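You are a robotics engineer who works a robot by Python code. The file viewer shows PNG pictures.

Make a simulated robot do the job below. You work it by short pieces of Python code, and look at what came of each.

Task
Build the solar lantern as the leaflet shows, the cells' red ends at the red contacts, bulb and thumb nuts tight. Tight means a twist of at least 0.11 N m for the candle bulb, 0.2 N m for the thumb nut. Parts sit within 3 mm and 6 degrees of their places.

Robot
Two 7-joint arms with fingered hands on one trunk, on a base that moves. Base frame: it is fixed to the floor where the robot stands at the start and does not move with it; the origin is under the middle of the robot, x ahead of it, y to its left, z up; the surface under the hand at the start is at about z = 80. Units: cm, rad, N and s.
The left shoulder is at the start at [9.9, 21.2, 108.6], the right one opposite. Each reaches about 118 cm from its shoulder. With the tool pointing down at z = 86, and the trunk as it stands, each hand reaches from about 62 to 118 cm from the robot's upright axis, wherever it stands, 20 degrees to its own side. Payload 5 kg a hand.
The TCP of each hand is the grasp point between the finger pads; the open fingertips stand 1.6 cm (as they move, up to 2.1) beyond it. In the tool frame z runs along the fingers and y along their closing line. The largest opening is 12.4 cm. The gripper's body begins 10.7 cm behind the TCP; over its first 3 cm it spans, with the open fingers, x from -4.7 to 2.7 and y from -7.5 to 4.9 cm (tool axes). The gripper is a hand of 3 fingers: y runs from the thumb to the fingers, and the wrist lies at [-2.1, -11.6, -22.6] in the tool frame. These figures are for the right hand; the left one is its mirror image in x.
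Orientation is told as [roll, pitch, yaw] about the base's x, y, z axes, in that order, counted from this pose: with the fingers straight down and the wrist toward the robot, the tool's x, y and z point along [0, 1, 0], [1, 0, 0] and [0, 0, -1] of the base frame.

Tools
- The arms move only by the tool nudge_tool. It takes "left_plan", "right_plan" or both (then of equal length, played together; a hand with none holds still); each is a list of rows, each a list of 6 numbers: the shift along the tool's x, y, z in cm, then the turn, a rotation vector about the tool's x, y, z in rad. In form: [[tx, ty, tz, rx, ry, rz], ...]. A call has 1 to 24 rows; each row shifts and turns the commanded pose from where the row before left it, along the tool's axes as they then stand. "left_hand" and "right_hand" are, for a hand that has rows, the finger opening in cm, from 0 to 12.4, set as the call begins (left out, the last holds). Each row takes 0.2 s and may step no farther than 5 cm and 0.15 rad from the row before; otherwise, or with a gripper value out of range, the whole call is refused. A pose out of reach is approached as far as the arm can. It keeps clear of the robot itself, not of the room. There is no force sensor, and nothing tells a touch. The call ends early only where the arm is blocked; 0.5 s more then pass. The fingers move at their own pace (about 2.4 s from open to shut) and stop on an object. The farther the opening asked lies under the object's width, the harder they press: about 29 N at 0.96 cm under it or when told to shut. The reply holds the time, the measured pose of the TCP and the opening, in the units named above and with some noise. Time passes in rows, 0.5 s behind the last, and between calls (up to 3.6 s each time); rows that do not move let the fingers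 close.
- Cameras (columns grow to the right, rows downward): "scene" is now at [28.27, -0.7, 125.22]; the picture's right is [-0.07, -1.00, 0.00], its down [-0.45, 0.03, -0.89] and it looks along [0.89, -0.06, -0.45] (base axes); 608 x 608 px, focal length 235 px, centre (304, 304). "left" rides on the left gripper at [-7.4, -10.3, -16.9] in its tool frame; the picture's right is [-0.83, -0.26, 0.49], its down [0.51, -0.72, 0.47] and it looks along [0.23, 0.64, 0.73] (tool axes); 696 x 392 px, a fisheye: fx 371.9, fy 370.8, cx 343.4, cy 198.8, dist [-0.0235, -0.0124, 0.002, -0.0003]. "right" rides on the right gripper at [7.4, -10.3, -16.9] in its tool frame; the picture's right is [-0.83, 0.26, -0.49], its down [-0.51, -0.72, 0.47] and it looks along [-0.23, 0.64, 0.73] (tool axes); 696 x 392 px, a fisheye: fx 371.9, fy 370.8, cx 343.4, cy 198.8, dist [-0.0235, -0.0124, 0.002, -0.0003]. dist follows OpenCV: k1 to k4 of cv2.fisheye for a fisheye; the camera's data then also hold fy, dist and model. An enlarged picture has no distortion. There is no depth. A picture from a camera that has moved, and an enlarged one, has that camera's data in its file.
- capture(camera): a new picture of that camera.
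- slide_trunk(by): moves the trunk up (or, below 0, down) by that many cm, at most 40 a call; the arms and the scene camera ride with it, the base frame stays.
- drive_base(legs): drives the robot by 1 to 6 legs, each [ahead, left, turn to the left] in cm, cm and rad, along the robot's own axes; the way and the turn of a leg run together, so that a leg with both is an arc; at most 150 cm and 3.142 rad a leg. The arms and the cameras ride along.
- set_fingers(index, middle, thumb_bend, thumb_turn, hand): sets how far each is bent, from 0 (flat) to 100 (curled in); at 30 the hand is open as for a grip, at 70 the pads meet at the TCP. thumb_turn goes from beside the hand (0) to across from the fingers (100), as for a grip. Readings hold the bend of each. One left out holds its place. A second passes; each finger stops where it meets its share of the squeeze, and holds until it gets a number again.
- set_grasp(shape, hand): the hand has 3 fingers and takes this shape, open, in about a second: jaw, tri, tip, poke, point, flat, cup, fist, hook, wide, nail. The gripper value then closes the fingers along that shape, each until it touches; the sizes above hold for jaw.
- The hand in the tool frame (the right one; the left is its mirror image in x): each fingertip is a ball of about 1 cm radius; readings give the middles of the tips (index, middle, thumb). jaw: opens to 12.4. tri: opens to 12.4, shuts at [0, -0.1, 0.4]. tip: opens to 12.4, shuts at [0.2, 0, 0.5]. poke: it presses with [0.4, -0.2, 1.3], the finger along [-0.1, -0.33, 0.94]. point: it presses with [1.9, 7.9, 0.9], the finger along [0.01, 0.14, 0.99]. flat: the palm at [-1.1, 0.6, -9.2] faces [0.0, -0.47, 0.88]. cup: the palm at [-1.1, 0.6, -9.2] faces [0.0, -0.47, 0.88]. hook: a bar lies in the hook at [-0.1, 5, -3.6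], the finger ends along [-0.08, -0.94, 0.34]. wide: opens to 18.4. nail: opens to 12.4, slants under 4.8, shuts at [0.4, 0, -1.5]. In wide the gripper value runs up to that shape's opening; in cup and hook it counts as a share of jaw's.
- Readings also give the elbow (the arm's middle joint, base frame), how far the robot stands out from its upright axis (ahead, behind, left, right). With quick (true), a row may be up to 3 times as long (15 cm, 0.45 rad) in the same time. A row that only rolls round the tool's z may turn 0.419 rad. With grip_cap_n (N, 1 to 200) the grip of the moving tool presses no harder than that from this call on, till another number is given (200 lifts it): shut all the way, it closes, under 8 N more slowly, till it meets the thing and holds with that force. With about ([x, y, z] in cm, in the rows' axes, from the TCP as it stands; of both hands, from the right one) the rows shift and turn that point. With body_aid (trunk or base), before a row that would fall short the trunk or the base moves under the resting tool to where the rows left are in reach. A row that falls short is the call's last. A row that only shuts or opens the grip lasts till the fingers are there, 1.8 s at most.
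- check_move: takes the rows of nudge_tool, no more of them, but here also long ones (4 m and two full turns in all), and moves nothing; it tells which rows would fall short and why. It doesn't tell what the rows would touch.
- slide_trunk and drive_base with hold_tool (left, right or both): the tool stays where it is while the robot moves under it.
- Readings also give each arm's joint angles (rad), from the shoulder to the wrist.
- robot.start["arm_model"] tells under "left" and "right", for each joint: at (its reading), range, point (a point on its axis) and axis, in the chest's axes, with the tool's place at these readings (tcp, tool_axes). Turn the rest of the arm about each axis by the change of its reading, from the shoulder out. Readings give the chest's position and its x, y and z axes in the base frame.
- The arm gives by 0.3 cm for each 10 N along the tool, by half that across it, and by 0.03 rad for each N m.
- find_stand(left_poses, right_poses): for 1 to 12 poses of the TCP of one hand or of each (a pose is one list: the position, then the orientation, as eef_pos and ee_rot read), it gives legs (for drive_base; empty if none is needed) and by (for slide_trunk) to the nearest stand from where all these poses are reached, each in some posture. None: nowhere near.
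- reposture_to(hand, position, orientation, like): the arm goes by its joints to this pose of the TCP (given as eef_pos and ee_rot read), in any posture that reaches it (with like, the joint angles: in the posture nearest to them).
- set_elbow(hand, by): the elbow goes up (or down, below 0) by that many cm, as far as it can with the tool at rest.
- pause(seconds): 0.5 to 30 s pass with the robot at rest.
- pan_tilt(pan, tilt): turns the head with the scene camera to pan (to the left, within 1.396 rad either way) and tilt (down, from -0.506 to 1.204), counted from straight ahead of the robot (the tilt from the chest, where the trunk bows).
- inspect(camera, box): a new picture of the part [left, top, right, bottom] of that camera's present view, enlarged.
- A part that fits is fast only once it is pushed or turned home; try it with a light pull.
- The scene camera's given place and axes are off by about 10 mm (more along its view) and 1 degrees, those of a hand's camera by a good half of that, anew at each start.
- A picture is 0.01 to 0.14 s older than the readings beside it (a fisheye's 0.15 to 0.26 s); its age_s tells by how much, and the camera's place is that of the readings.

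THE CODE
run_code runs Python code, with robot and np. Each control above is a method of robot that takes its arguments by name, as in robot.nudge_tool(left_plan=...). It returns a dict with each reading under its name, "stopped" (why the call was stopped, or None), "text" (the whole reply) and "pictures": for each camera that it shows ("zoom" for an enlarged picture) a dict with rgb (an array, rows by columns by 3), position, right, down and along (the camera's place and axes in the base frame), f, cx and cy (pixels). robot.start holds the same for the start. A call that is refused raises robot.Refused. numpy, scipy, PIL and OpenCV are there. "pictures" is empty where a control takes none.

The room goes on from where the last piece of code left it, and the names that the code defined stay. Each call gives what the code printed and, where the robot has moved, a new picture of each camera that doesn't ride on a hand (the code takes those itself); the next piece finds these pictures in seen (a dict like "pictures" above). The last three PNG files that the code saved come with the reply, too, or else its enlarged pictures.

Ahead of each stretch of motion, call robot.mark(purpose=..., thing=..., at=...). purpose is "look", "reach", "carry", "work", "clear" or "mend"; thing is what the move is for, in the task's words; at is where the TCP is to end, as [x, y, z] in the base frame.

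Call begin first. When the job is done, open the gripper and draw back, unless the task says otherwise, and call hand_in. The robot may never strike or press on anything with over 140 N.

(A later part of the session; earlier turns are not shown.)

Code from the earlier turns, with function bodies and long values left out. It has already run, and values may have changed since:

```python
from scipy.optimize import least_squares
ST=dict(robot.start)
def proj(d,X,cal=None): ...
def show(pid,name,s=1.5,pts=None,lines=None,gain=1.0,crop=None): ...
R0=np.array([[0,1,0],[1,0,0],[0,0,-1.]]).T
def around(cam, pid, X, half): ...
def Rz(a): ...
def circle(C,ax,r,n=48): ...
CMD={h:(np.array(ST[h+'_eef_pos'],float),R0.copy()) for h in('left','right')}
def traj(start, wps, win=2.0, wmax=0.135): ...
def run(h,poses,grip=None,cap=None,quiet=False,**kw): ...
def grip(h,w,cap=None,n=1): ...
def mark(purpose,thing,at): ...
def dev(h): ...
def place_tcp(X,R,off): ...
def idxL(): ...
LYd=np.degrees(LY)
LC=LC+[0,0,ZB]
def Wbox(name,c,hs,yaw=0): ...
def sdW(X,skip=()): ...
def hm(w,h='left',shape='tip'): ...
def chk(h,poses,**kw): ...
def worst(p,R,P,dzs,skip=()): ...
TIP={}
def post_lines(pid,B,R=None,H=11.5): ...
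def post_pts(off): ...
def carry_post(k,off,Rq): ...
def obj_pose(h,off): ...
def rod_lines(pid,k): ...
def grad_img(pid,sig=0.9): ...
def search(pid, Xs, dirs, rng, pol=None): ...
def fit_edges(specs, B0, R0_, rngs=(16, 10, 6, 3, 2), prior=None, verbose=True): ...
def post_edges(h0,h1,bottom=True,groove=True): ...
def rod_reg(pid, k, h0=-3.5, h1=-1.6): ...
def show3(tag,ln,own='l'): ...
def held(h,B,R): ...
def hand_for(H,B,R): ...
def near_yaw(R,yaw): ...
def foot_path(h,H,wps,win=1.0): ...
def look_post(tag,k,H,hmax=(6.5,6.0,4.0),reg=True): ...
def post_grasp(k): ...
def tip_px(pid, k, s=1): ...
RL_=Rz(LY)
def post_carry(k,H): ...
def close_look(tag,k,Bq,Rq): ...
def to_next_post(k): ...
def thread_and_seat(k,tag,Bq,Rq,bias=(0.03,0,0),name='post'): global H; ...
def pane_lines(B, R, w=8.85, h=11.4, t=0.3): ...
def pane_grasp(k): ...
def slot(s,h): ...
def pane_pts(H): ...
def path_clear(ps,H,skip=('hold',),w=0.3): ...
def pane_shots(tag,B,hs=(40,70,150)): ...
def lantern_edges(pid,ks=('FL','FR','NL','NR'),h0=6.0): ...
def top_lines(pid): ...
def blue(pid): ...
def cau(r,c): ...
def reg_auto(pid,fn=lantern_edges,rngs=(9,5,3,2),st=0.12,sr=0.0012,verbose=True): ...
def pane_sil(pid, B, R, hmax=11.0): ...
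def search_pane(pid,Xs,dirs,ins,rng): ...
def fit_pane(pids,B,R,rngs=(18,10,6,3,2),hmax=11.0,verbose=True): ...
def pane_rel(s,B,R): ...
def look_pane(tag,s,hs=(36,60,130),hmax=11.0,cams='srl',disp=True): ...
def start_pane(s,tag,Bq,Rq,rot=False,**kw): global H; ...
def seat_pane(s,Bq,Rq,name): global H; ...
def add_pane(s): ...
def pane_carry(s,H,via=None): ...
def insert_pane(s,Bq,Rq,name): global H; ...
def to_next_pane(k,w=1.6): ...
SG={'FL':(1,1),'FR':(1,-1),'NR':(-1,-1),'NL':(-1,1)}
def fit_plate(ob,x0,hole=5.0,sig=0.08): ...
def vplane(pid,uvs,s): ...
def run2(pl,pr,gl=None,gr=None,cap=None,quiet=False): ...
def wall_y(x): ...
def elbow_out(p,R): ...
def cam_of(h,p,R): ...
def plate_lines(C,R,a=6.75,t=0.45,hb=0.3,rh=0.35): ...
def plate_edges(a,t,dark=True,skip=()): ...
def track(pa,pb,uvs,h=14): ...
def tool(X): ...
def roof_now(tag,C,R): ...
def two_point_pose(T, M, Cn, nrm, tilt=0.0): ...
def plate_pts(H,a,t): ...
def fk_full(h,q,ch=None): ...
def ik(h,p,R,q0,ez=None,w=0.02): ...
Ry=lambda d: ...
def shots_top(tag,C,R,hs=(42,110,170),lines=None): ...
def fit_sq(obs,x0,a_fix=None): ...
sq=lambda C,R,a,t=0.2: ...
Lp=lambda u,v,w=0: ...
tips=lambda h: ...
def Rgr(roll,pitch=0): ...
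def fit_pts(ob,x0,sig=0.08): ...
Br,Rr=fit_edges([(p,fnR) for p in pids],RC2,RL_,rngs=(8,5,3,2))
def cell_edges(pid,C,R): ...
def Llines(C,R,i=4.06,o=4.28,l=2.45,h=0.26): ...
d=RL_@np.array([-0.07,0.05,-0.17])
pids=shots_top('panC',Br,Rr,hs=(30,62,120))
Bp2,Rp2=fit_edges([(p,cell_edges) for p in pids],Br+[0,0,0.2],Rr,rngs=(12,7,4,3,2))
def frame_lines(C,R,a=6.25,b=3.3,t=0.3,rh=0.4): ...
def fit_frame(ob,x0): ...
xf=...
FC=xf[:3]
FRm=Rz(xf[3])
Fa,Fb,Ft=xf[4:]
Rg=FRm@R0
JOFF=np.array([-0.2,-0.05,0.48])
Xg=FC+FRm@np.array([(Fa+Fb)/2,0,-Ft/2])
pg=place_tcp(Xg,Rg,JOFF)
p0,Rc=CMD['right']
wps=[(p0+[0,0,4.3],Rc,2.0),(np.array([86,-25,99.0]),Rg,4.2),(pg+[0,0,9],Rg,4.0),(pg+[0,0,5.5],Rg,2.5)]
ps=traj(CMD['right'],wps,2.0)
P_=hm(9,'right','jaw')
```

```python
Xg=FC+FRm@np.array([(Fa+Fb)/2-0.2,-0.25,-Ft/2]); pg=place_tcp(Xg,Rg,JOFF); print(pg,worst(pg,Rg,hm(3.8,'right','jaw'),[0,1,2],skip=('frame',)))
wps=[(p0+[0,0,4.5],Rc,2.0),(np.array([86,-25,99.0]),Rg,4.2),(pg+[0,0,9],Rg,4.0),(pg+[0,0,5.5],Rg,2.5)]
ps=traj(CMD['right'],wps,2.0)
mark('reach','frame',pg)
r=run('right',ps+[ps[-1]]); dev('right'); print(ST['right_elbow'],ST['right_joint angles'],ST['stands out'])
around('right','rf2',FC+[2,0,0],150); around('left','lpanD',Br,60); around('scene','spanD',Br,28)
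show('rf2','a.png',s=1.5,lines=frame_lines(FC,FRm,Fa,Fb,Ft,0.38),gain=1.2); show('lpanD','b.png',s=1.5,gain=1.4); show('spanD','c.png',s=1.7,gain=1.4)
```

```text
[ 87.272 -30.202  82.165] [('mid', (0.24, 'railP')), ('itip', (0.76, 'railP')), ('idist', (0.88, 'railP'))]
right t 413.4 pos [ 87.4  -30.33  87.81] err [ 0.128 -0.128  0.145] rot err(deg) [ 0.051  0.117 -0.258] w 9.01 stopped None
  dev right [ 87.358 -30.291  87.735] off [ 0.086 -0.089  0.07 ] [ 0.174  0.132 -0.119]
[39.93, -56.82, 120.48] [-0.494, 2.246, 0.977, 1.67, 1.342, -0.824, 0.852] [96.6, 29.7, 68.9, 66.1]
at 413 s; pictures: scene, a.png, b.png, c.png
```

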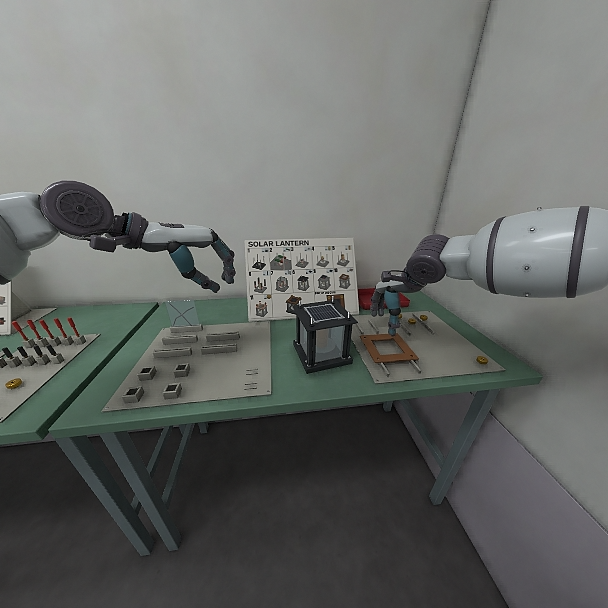

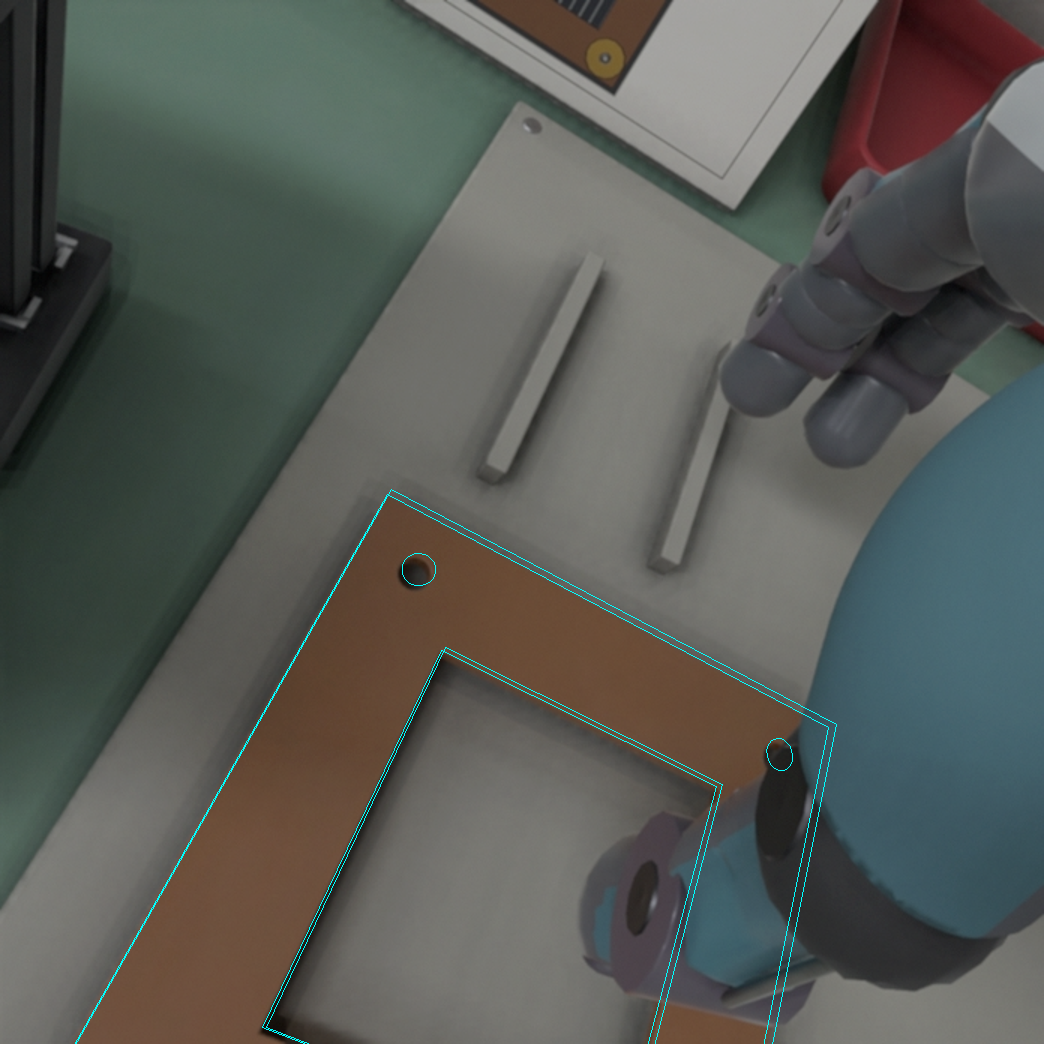

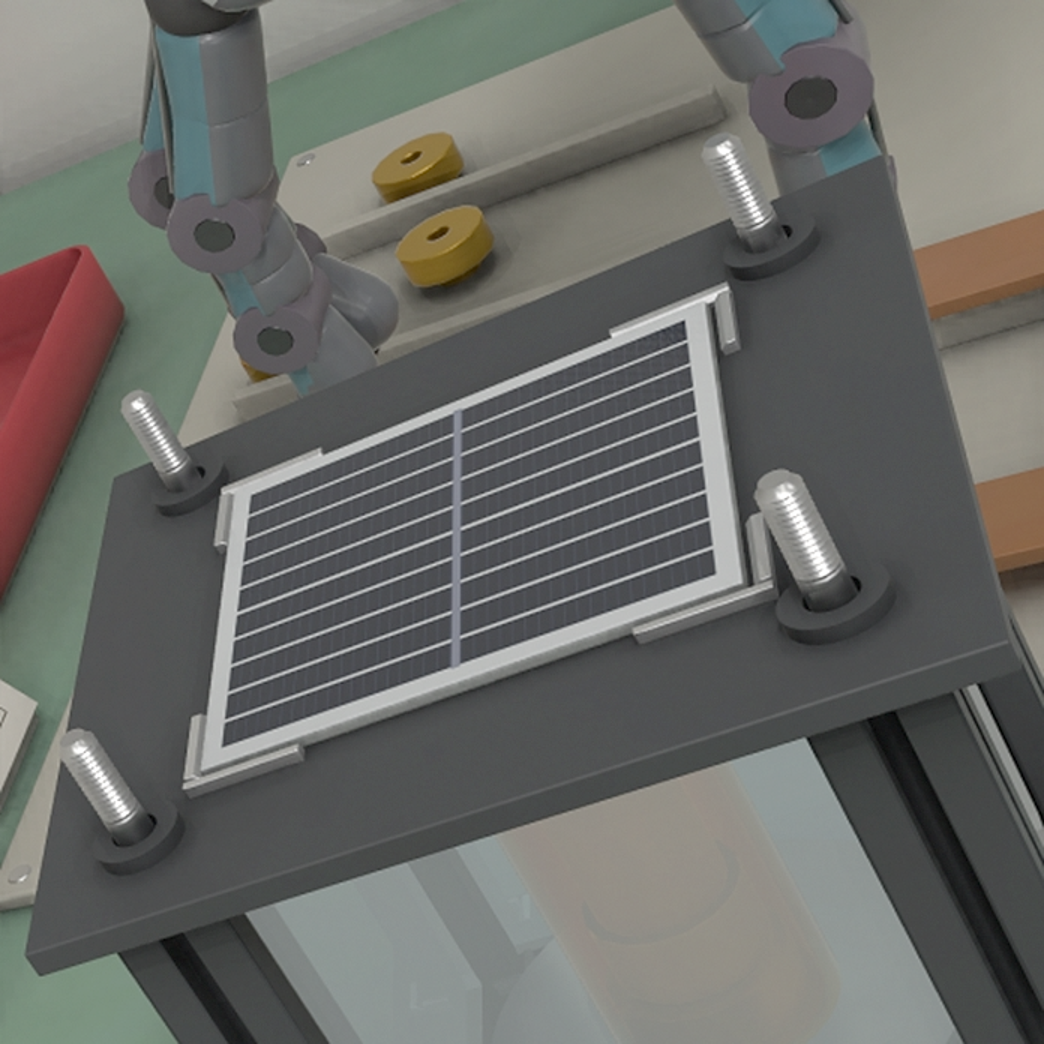

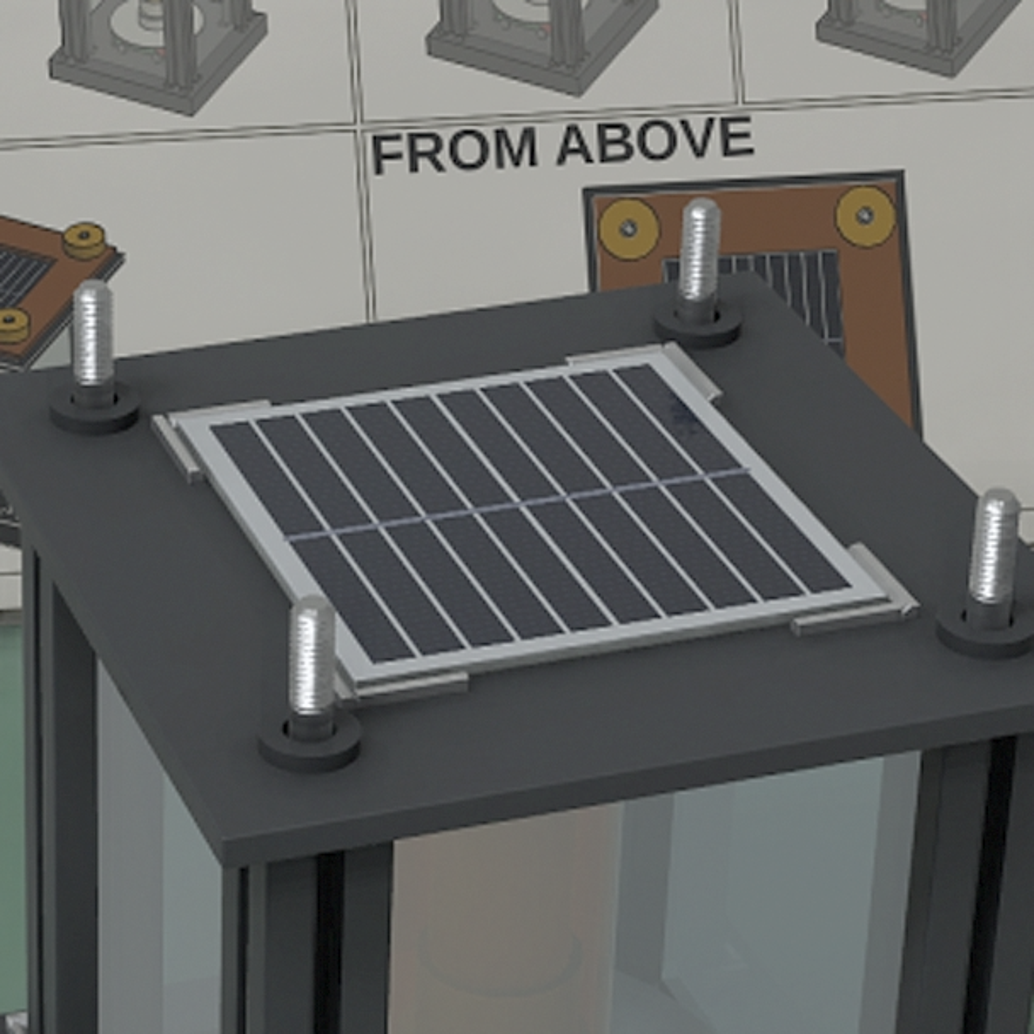

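```python
pg=pg+np.array([-0.03,0,-0.05])
ps=[(pg+np.array([0,0,h]),Rg) for h in(5.0,4.2,3.4,2.7,2.0,1.2,0.5,0.1,0)]
r=run('right',ps+[ps[-1]],grip=3.8); dev('right'); print(ST['right_fingertips'],tips('right'))
around('right','rf3',Xg,90); around('scene','sf3',Xg,18)
show('rf3','a.png',s=1.5,lines=frame_lines(FC,FRm,Fa,Fb,Ft,0.38),pts=tips('right'),gain=1.4); show('sf3','b.png',s=1.7,lines=frame_lines(FC,FRm,Fa,Fb,Ft,0.38),pts=tips('right'),gain=1.4)
```

```text
right t 415.6 pos [ 87.41 -30.23  82.16] err [ 0.168 -0.028  0.045] rot err(deg) [-0.054 -0.06  -0.143] w 3.73 stopped None
  dev right [ 87.335 -30.351  82.182] off [ 0.093 -0.149  0.068] [ 0.073 -0.06  -0.281]
[[0.93, 2.71, 0.46], [-1.62, 2.81, 0.4], [0.01, -2.96, 0.35]] {'i': array([ 89.899, -29.128,  81.655]), 'm': array([ 90.135, -31.669,  81.715]), 't': array([ 84.286, -30.35 ,  81.765])}
at 416 s; pictures: scene, a.png, b.png
```

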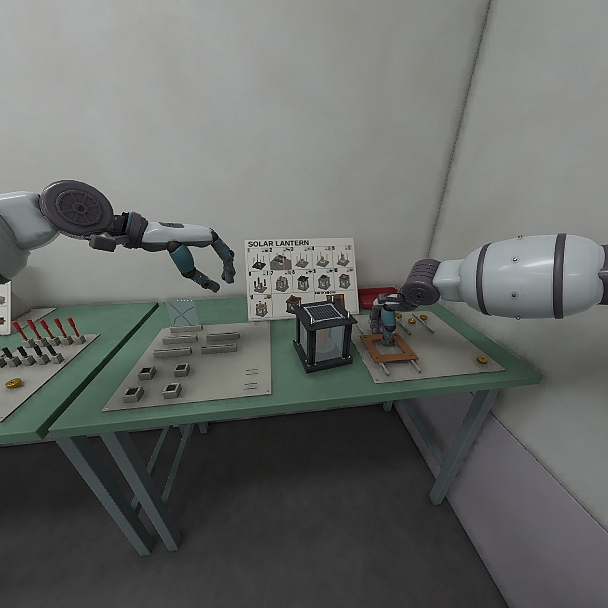

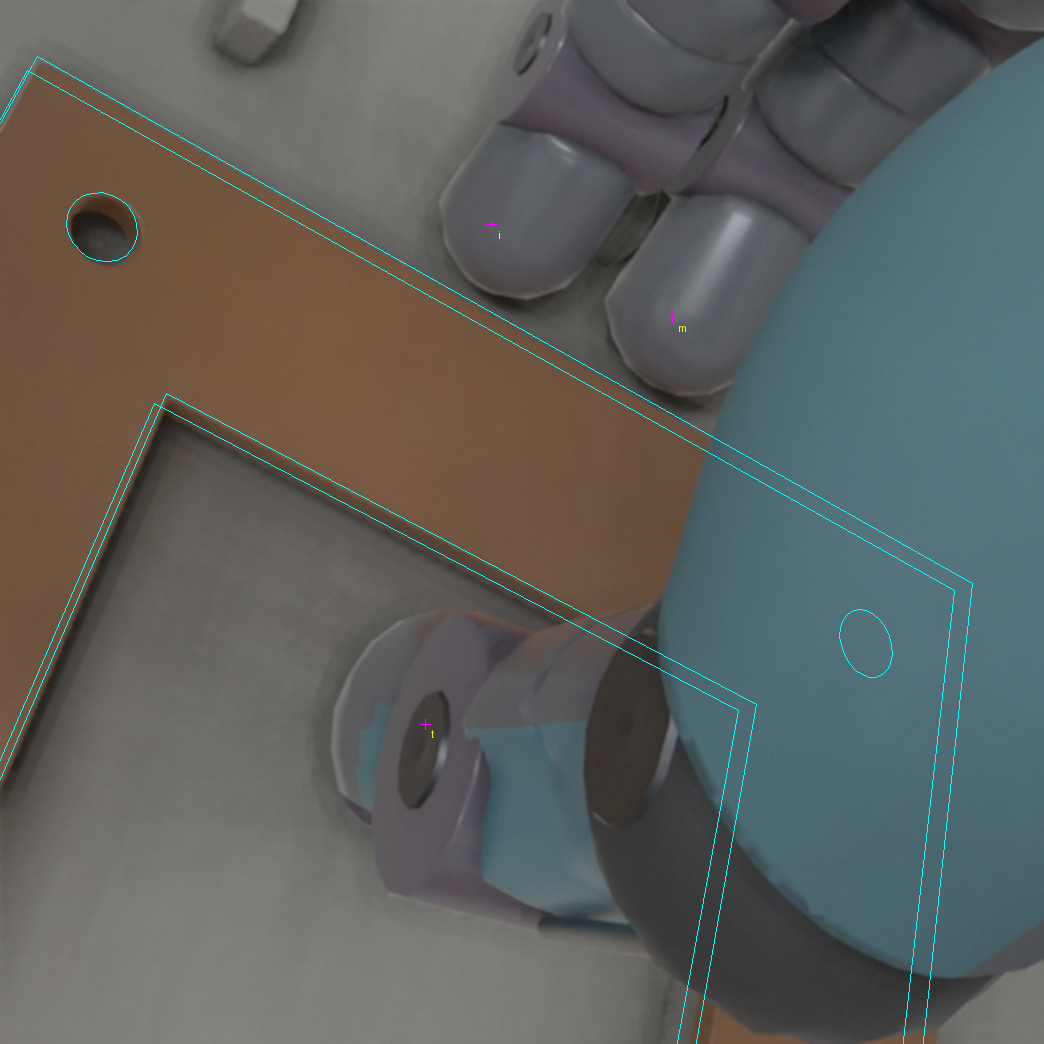

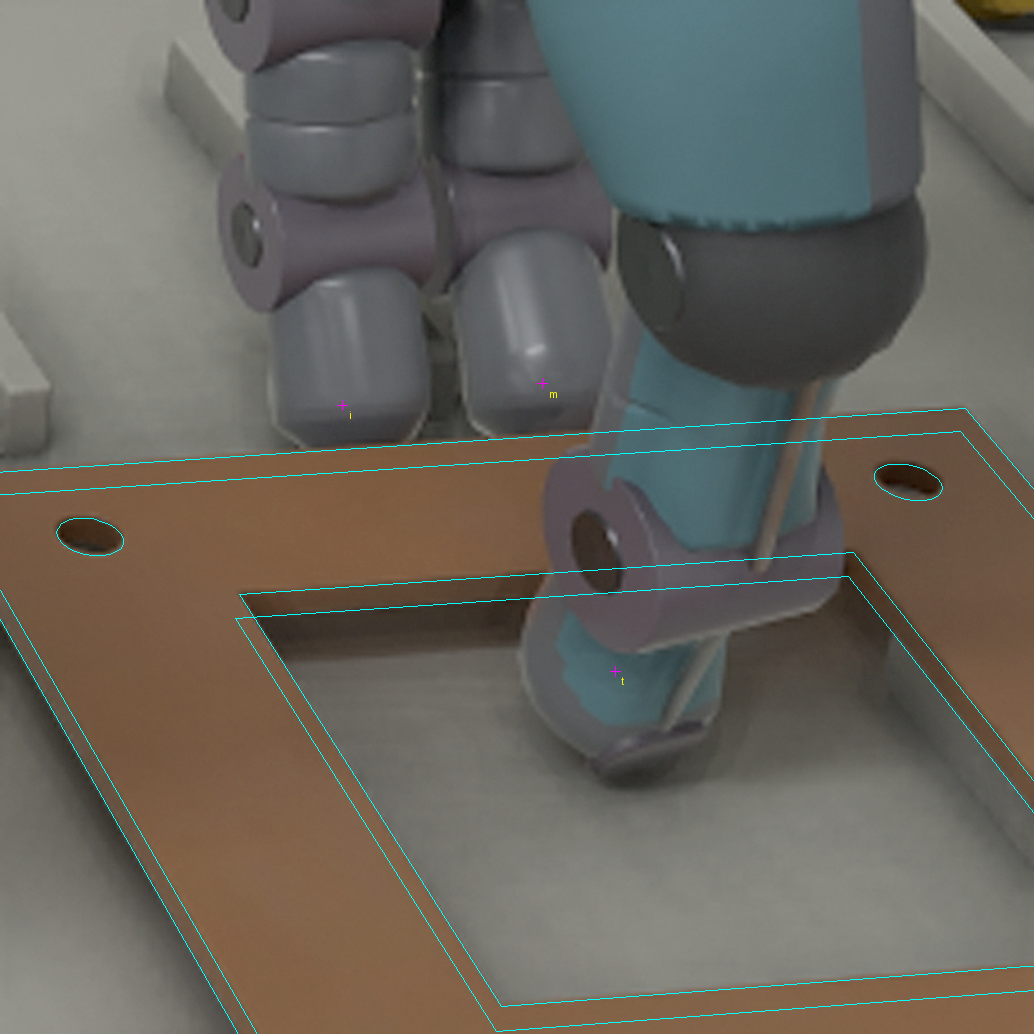

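```python
p0,Rc=CMD['right']; p1=p0+np.array([0,0,-0.13])
r=run('right',[(p1,Rc)]*4,grip=1.2,cap=20); dev('right'); print(ST['right_fingertips'],ST['right_bend'])
mark('carry','frame',p1+[0,0,3])
ps=[(p1+np.array([0,0,s]),Rc) for s in(0.4,1.1,1.9,2.7,3.0)]
r=run('right',ps+[ps[-1]]); dev('right'); print(ST['right_fingertips'],ST['right_bend'])
FCl=FC+[0,0,3]
around('right','rf4',FCl+[2,0,0],170); around('scene','sf4',FCl,33); around('left','lf4',FCl+[-3,0,0],55)
for p,s,n in(('rf4',1.5,'a'),('sf4',1.7,'b'),('lf4',1.5,'c')): show(p,n+'.png',s=s,lines=frame_lines(FCl,FRm,Fa,Fb,Ft,0.38),pts=tips('right'),gain=1.4)
```

```text
right t 416.8 pos [ 87.28 -30.25  82.15] err [ 0.038 -0.048  0.165] rot err(deg) [ 0.117 -0.051 -0.028] w 2.15 stopped None
  dev right [ 87.474 -30.215  82.032] off [ 0.231 -0.014  0.047] [ 0.28  -0.08  -0.098]
[[0.81, 1.84, 0.45], [-1.55, 2.01, 0.45], [-0.05, -2.17, 0.35]] [64.0, 63.0, 63.0, 100.0]
right t 418.2 pos [ 87.25 -30.12  85.  ] err [0.008 0.082 0.015] rot err(deg) [ 0.054  0.06  -0.143] w 2.01 stopped None
  dev right [ 87.458 -30.165  85.058] off [0.215 0.037 0.073] [ 0.162 -0.093 -0.176]
[[0.81, 1.84, 0.45], [-1.61, 2.03, 0.46], [-0.01, -2.17, 0.4]] [64.0, 63.0, 63.0, 100.0]
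at 418 s; pictures: scene, a.png, b.png, c.png
```

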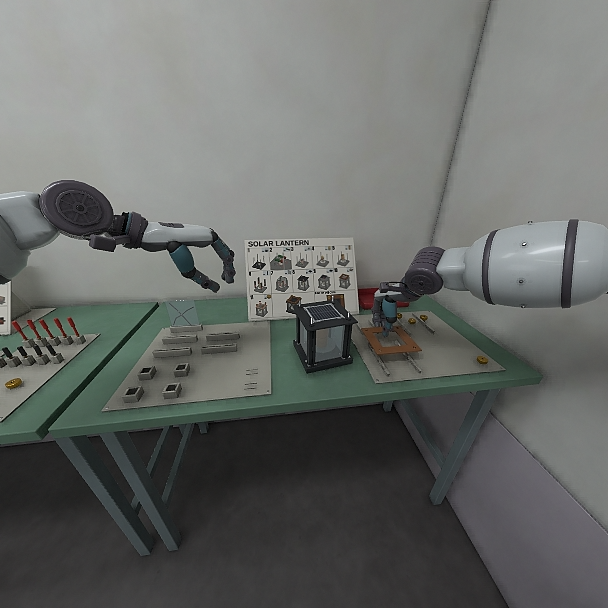

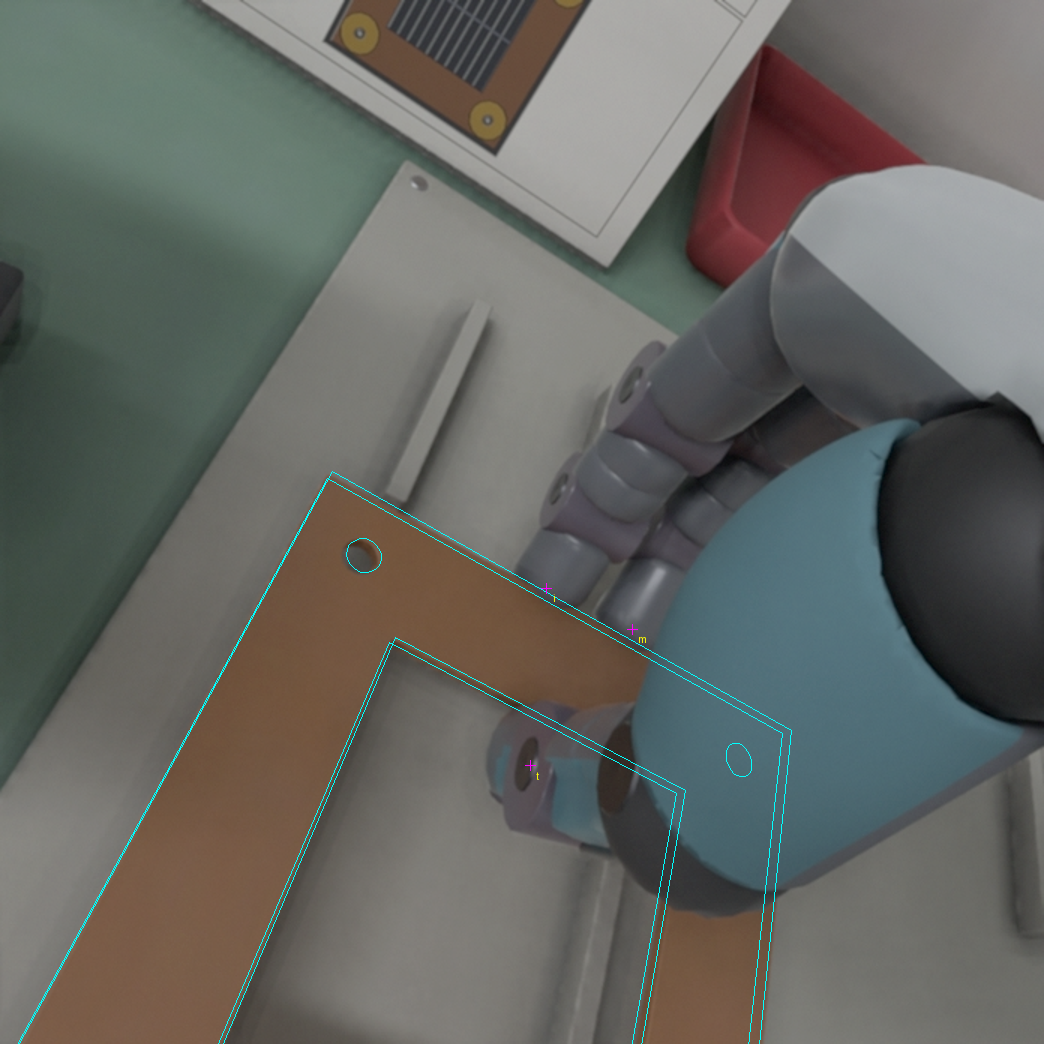

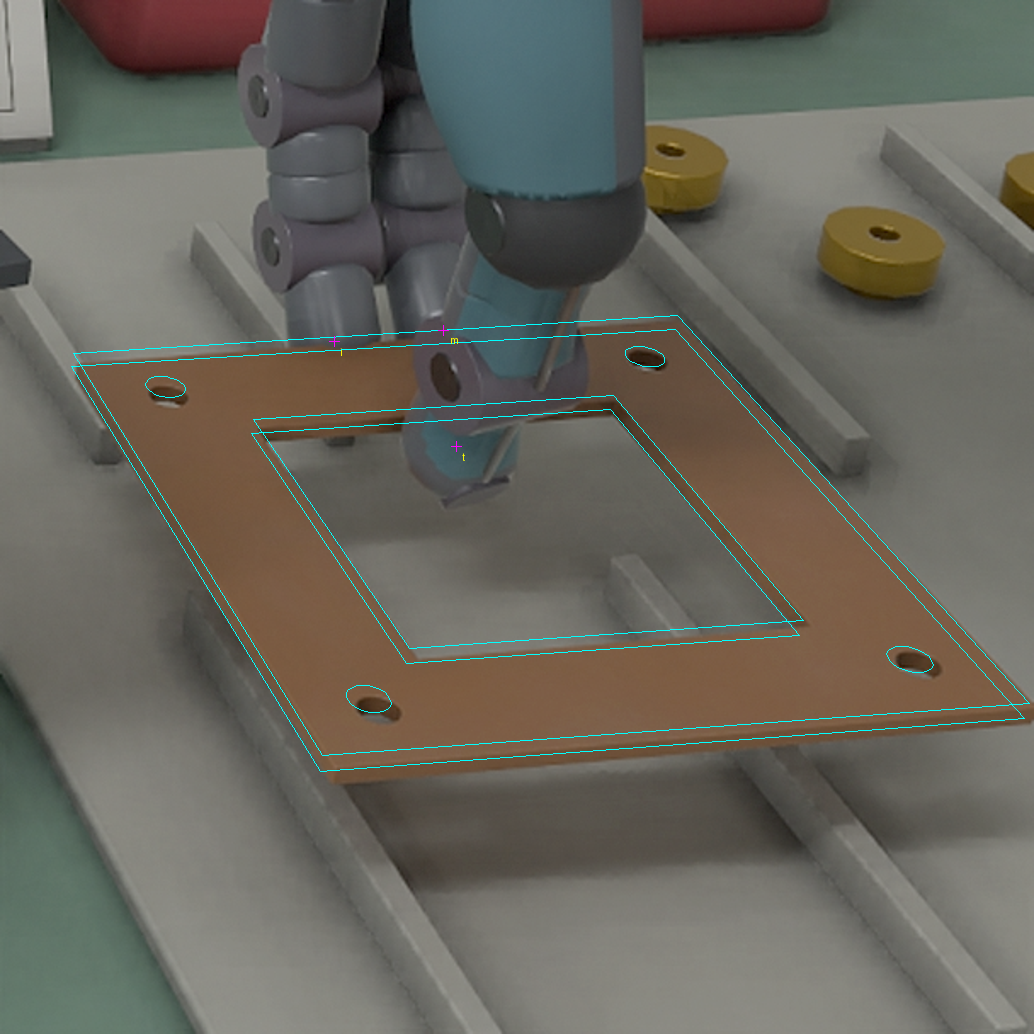

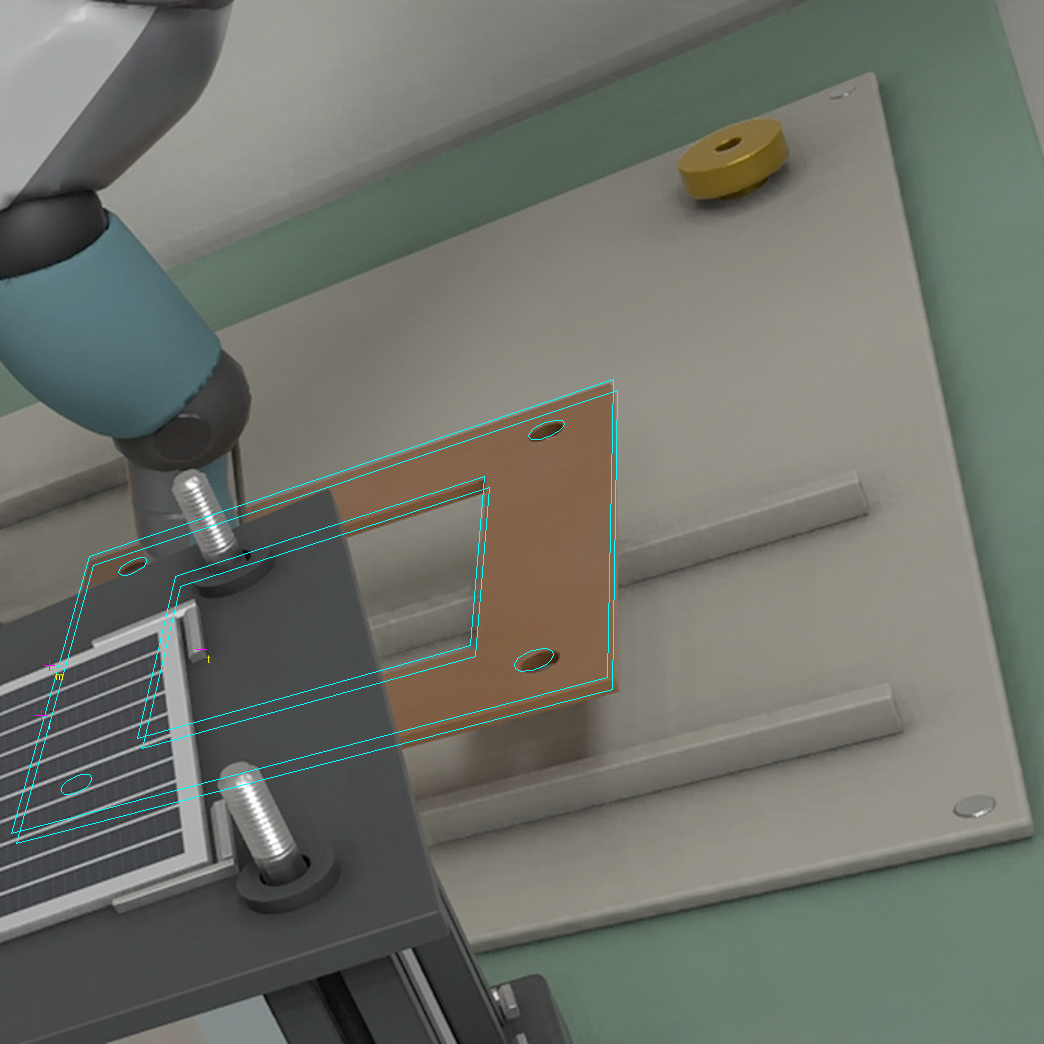

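```python
o=lambda k,a:(SG[k][0]*a,SG[k][1]*a,0)
ob={'sf4':(1.7,[(o('NL',Fa),(331,768)),(o('FL',Fa),(73,362)),(o('FR',Fa),(680,320)),(o('FL',5),(167,394)),(o('FR',5),(648,360)),(o('NR',5),(916,665)),(o('NL',5),(376,708))]),
    'lf4':(1.5,[(o('NR',Fa),(613,381)),(o('NL',Fa),(619,684)),(o('NR',5),(547,431)),(o('NL',5),(538,661))]),
    'rf4':(1.5,[(o('FL',Fa),(330,474)),(o('FL',5),(364,556)),(o('FL',Fb),(394,640))])}
Cq,Rq=fit_pts(ob,np.r_[FCl,0,0,0.053])
HF=held('right',Cq,Rq)
AF=np.r_[LC[:2],96.26+Ft+0.55]
wps=[(Cq+[0,0,9.5],None,3.5),(np.array([82.4,-27.5,98.4]),None,3.5),(AF+[0,-1.5,1.3],RL_,3.6),(AF,RL_,1.2)]
ps=foot_path('right',HF,wps,2.0); print(len(ps)); chk('right',ps+[(ps[-1][0]+[0,0,-2],ps[-1][1])])
g=np.linspace(-Fa,Fa,11); FPts=np.array([[u,v,-Ft] for u in g for v in g if max(abs(u),abs(v))>3.6]); P_=hm(2,'right','jaw')
for p,R in ps:
    B=p+R@HF[0]; oo=sdW(B+FPts@(R@HF[1]).T,skip=('frame',)); k=min(oo,key=lambda n:oo[n].min())
    print(np.round(B,1),k,round(oo[k].min(),1),worst(p,R,P_,[0],skip=('frame',))[0],round(elbow_out(p,R)[1],1))
```

```text
C [ 82.311 -30.423  84.798] normal(deg) [-0.141  0.359] yaw 3.4973752408343546 off [ 0.07  0.03  0.01 -0.01 -0.05  0.03 -0.06  0.02 -0.04] rms 0.8872615492130143
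13
every row is in reach
right fingertips at the last pose, as now bent (base frame): [[88.6, -8.2, 94.9], [89.3, -10.4, 94.8], [84.8, -9.9, 95.0]]
[ 82.3 -30.4  85.6] railP2 4.5 ('mid', (3.4, 'railP')) 4.2
[ 82.3 -30.4  88. ] railP2 6.7 ('mid', (5.62, 'railP')) 4.2
[ 82.3 -30.4  91.2] roof 6.3 ('mid', (8.75, 'railP')) 4.3
[ 82.3 -29.9  94.3] roof 5.2 ('tdist', (11.1, 'roof')) 4.6
[ 82.4 -28.4  96.9] roof 4.3 ('tdist', (10.32, 'roof')) 5.4
[ 82.4 -25.8  98.2] rodNR 3.3 ('itip', (8.32, 'roof')) 6.5
[ 82.3 -22.6  98.4] rodNR 1.8 ('itip', (5.45, 'roof')) 7.8
[ 82.2 -19.3  98.4] rodFR 1.8 ('itip', (2.64, 'rodFR')) 9.2
[ 82.1 -16.   98.4] rodNR 1.8 ('itip', (0.9, 'rodFR')) 10.8
[ 82.1 -13.   98.3] rodFR 1.7 ('mid', (1.09, 'rodFR')) 12.4
[ 82.1 -11.3  97.9] rodFR 1.2 ('mid', (1.99, 'rodFR')) 13.3
[ 82.1 -10.7  97.3] rodNL 0.7 ('ttip', (1.67, 'roof')) 13.6
[ 82.1 -10.5  97.1] rodNL 0.5 ('ttip', (1.49, 'roof')) 13.7
at 418 s; pictures: scene
```

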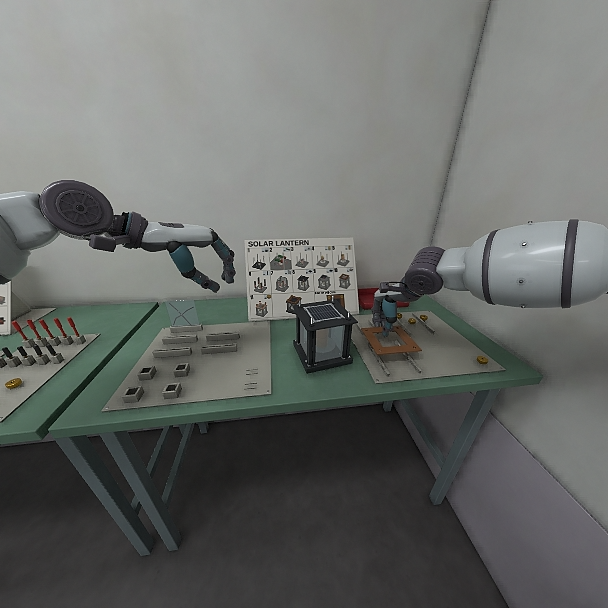

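```python
wps=[(Cq+[0,0,9.5],None,3.5),(np.array([82.4,-27.5,99.0]),None,3.5),(AF+[0,-1.2,1.9],RL_,3.6),(AF,RL_,1.2)]
ps=foot_path('right',HF,wps,2.0)
mark('carry','frame',ps[-1][0])
r=run('right',ps+[ps[-1]]*2); dev('right'); print(ST['right_fingertips'],ST['right_joint angles'])
pids=shots_top('frA',AF-np.array([0,0,2.0]),RL_,hs=(40,95,180))
for pid in pids:
    show(pid,pid+'.png',s=1.7 if pid[0]=='s' else 1.5,lines=frame_lines(AF,RL_,Fa,Fb,Ft,0.38),pts=list(TIP.values()),gain=1.3)
```

```text
right t 421.3 pos [86.96 -9.36 97.38] err [0.094 0.013 0.067] rot err(deg) [ 0.288  0.178 -0.125] w 2.06 stopped None
  dev right [87.054 -9.411 97.31 ] off [ 0.188 -0.038 -0.003] [ 0.194  0.024 -0.096]
[[0.75, 2.04, 0.5], [-1.61, 2.03, 0.46], [0.09, -2.21, 0.26]] [-0.456, 2.519, 1.112, 1.649, 1.471, -0.918, 0.876]
  reg sfrA [-0.042  0.035  0.034] [-0.   -0.   -0.01] n 63 med 0.41
  reg lfrA [-0.102 -0.041 -0.009] [-0.01  0.02 -0.03] n 56 med 0.33
  reg rfrA [ 0.008 -0.048  0.02 ] [-0.01 -0.   -0.  ] n 19 med 0.57
at 421 s; pictures: scene, sfrA.png, lfrA.png, rfrA.png
```

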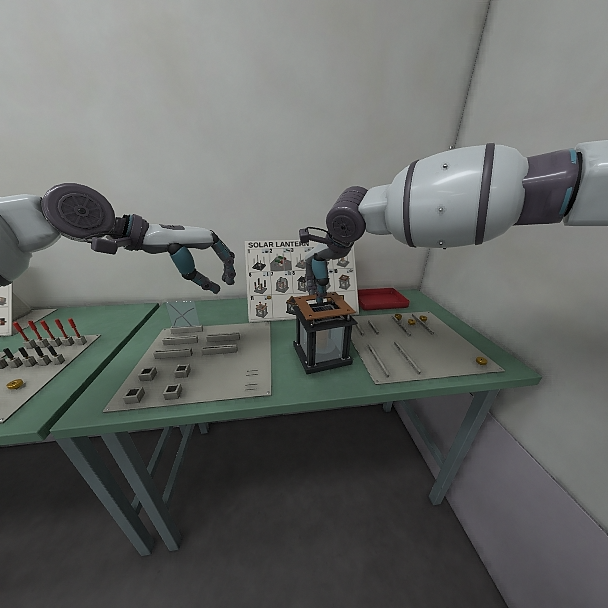

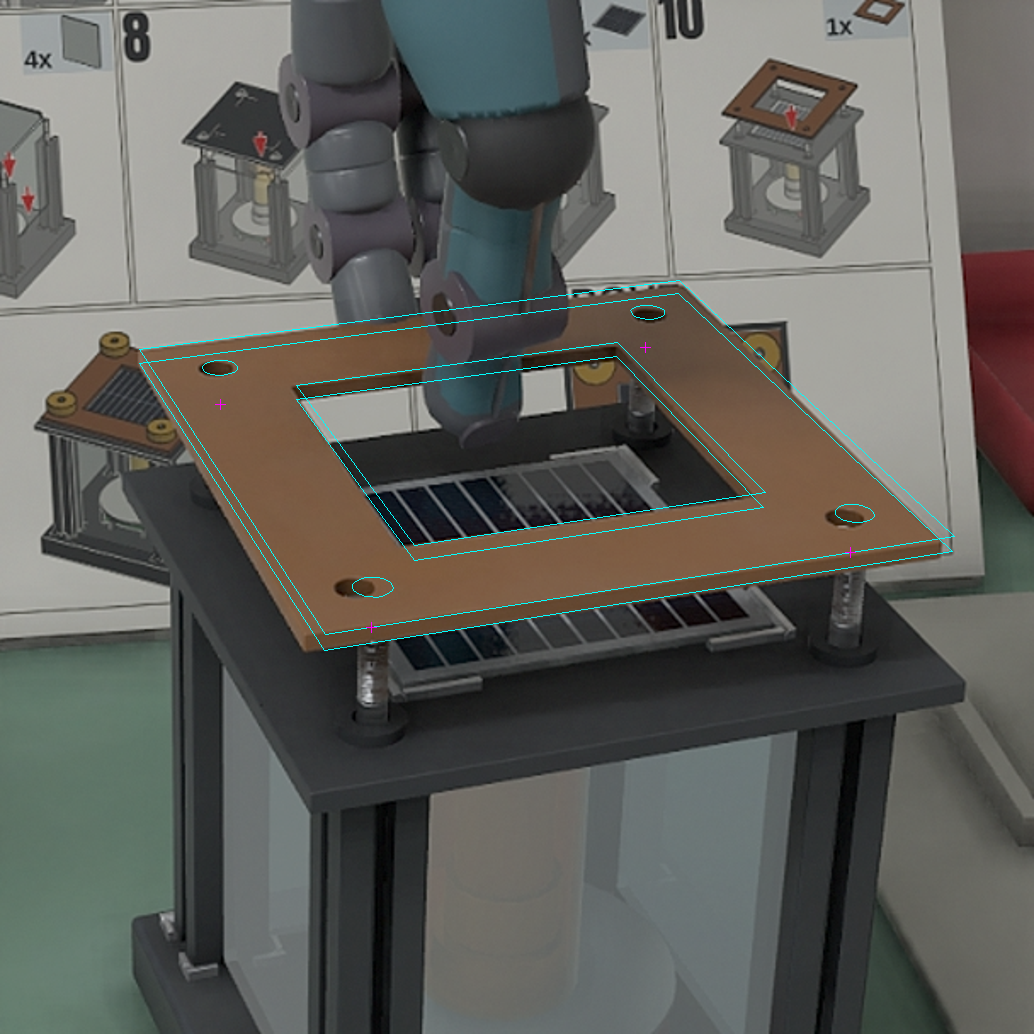

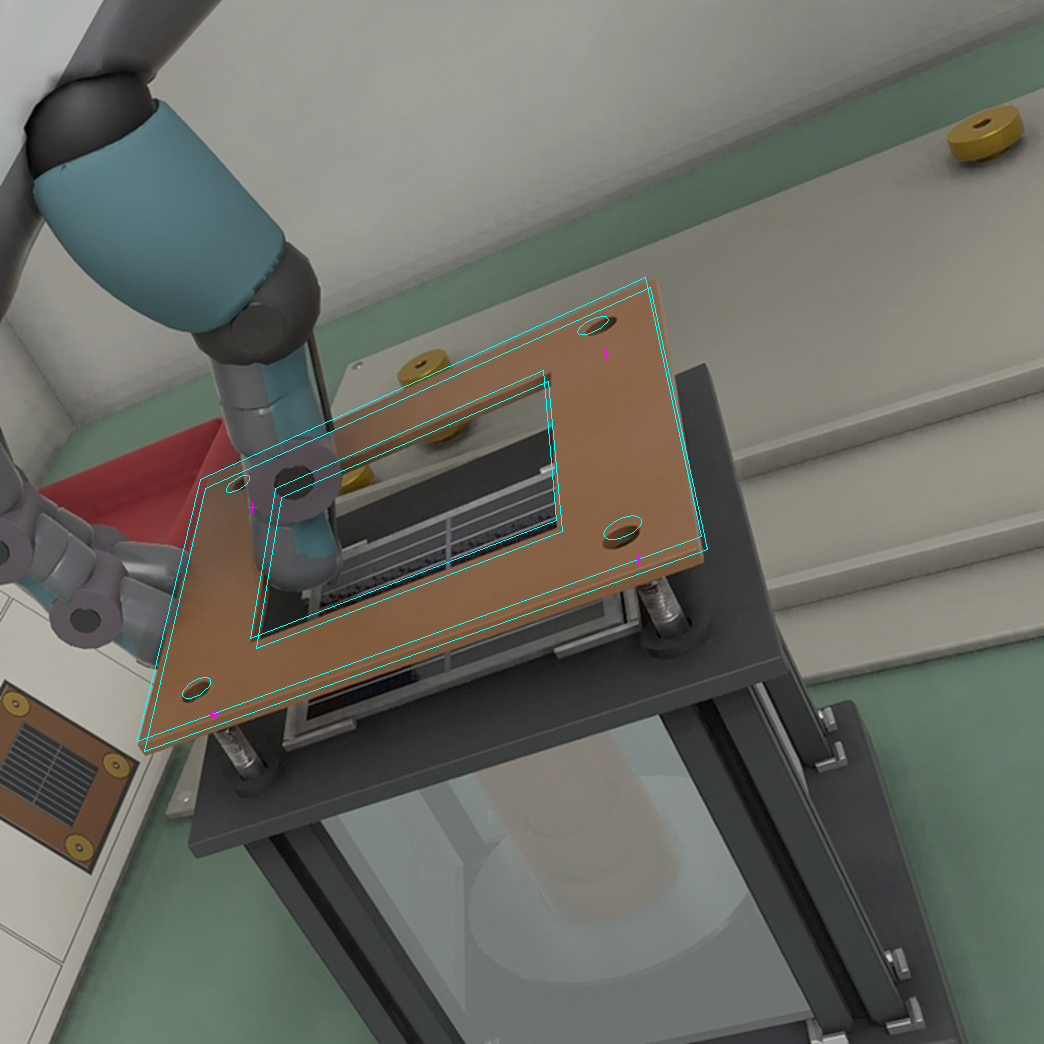

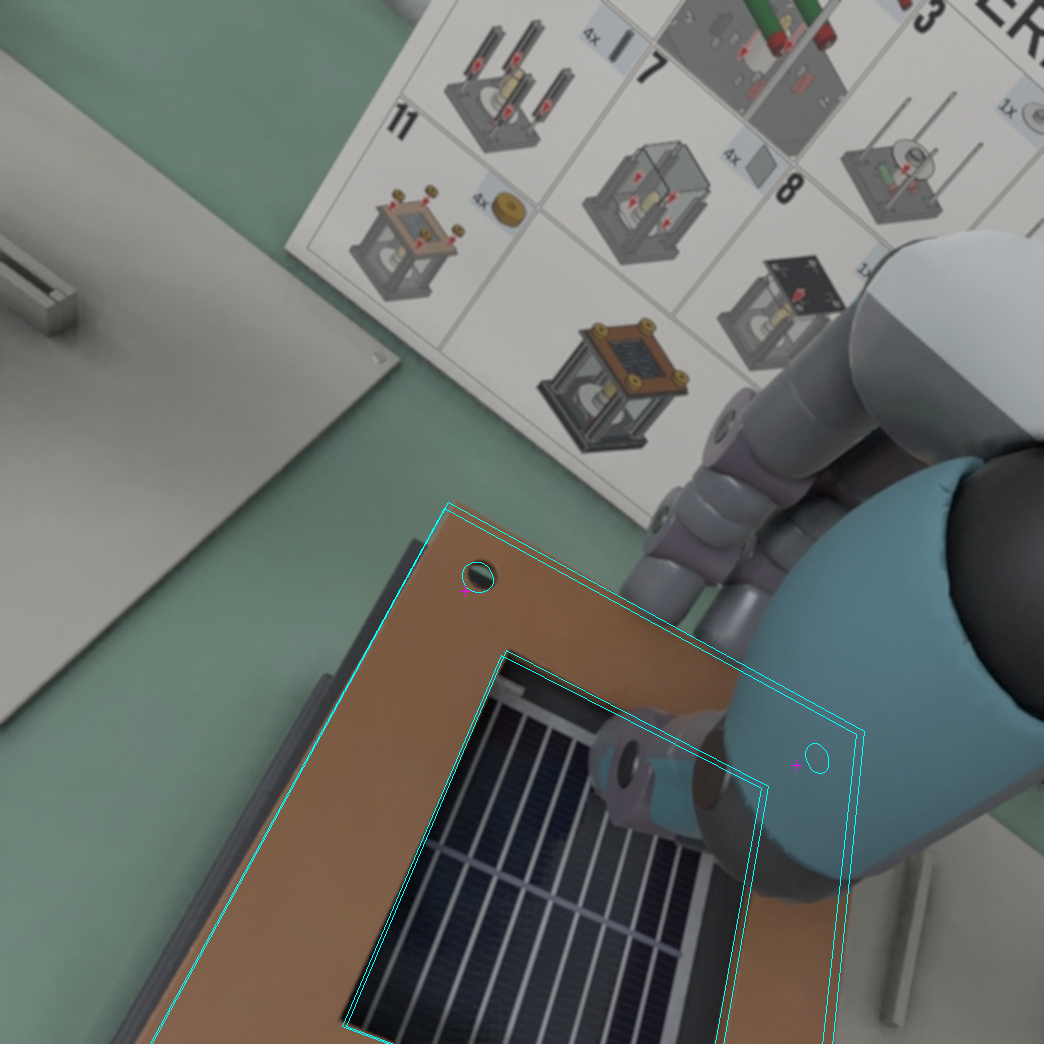

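```python
def hole_c(pid,X,R,s,rad=0.38,win=0.9):
    # centre of the hole's top outline by edge search round the predicted circle
    return None
ob={'sfrA':(1.7,[(o('FL',5),(218,368)),(o('FR',5),(648,314)),(o('NR',5),(846,517)),(o('NL',5),(354,587)),(o('FL',Fa),(139,349)),(o('NL',Fa),(305,636)),(o('NR',Fa),(942,541))]),
    'lfrA':(1.5,[(o('FL',5),(196,688)),(o('FR',5),(240,484)),(o('NR',5),(601,325)),(o('NL',5),(621,536)),(o('NL',Fa),(703,552)),(o('NR',Fa),(656,279)),(o('FL',Fa),(139,740))]),
    'rfrA':(1.5,[(o('FL',5),(481,576)),(o('FL',Fa),(452,502))])}
Cq,Rq=fit_pts(ob,np.r_[AF,0,0,np.radians(LYd)],sig=0.03)
print(RL_.T@(Cq-AF),robot.check_move(right_plan=[[0,0,0,0,0,0]])['text'])
for pid in pids:
    show(pid,pid+'.png',s=1.7 if pid[0]=='s' else 1.5,lines=frame_lines(Cq,Rq,Fa,Fb,Ft,0.38),gain=1.3)
```

```text
C [ 81.979 -10.353  97.121] normal(deg) [-0.208  0.359] yaw 12.315119245452669 off [-0.02 -0.04 -0.01  0.02  0.01  0.01 -0.    0.03  0.  ] rms 1.0778144424946208
[-0.045  0.128 -0.016] every row is in reach
right fingertips at the last pose, as now bent (base frame): [[88.7, -8.2, 96.9], [89.3, -10.4, 96.8], [84.8, -9.8, 97.1]]
at 421 s; pictures: scene, sfrA.png, lfrA.png, rfrA.png
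```

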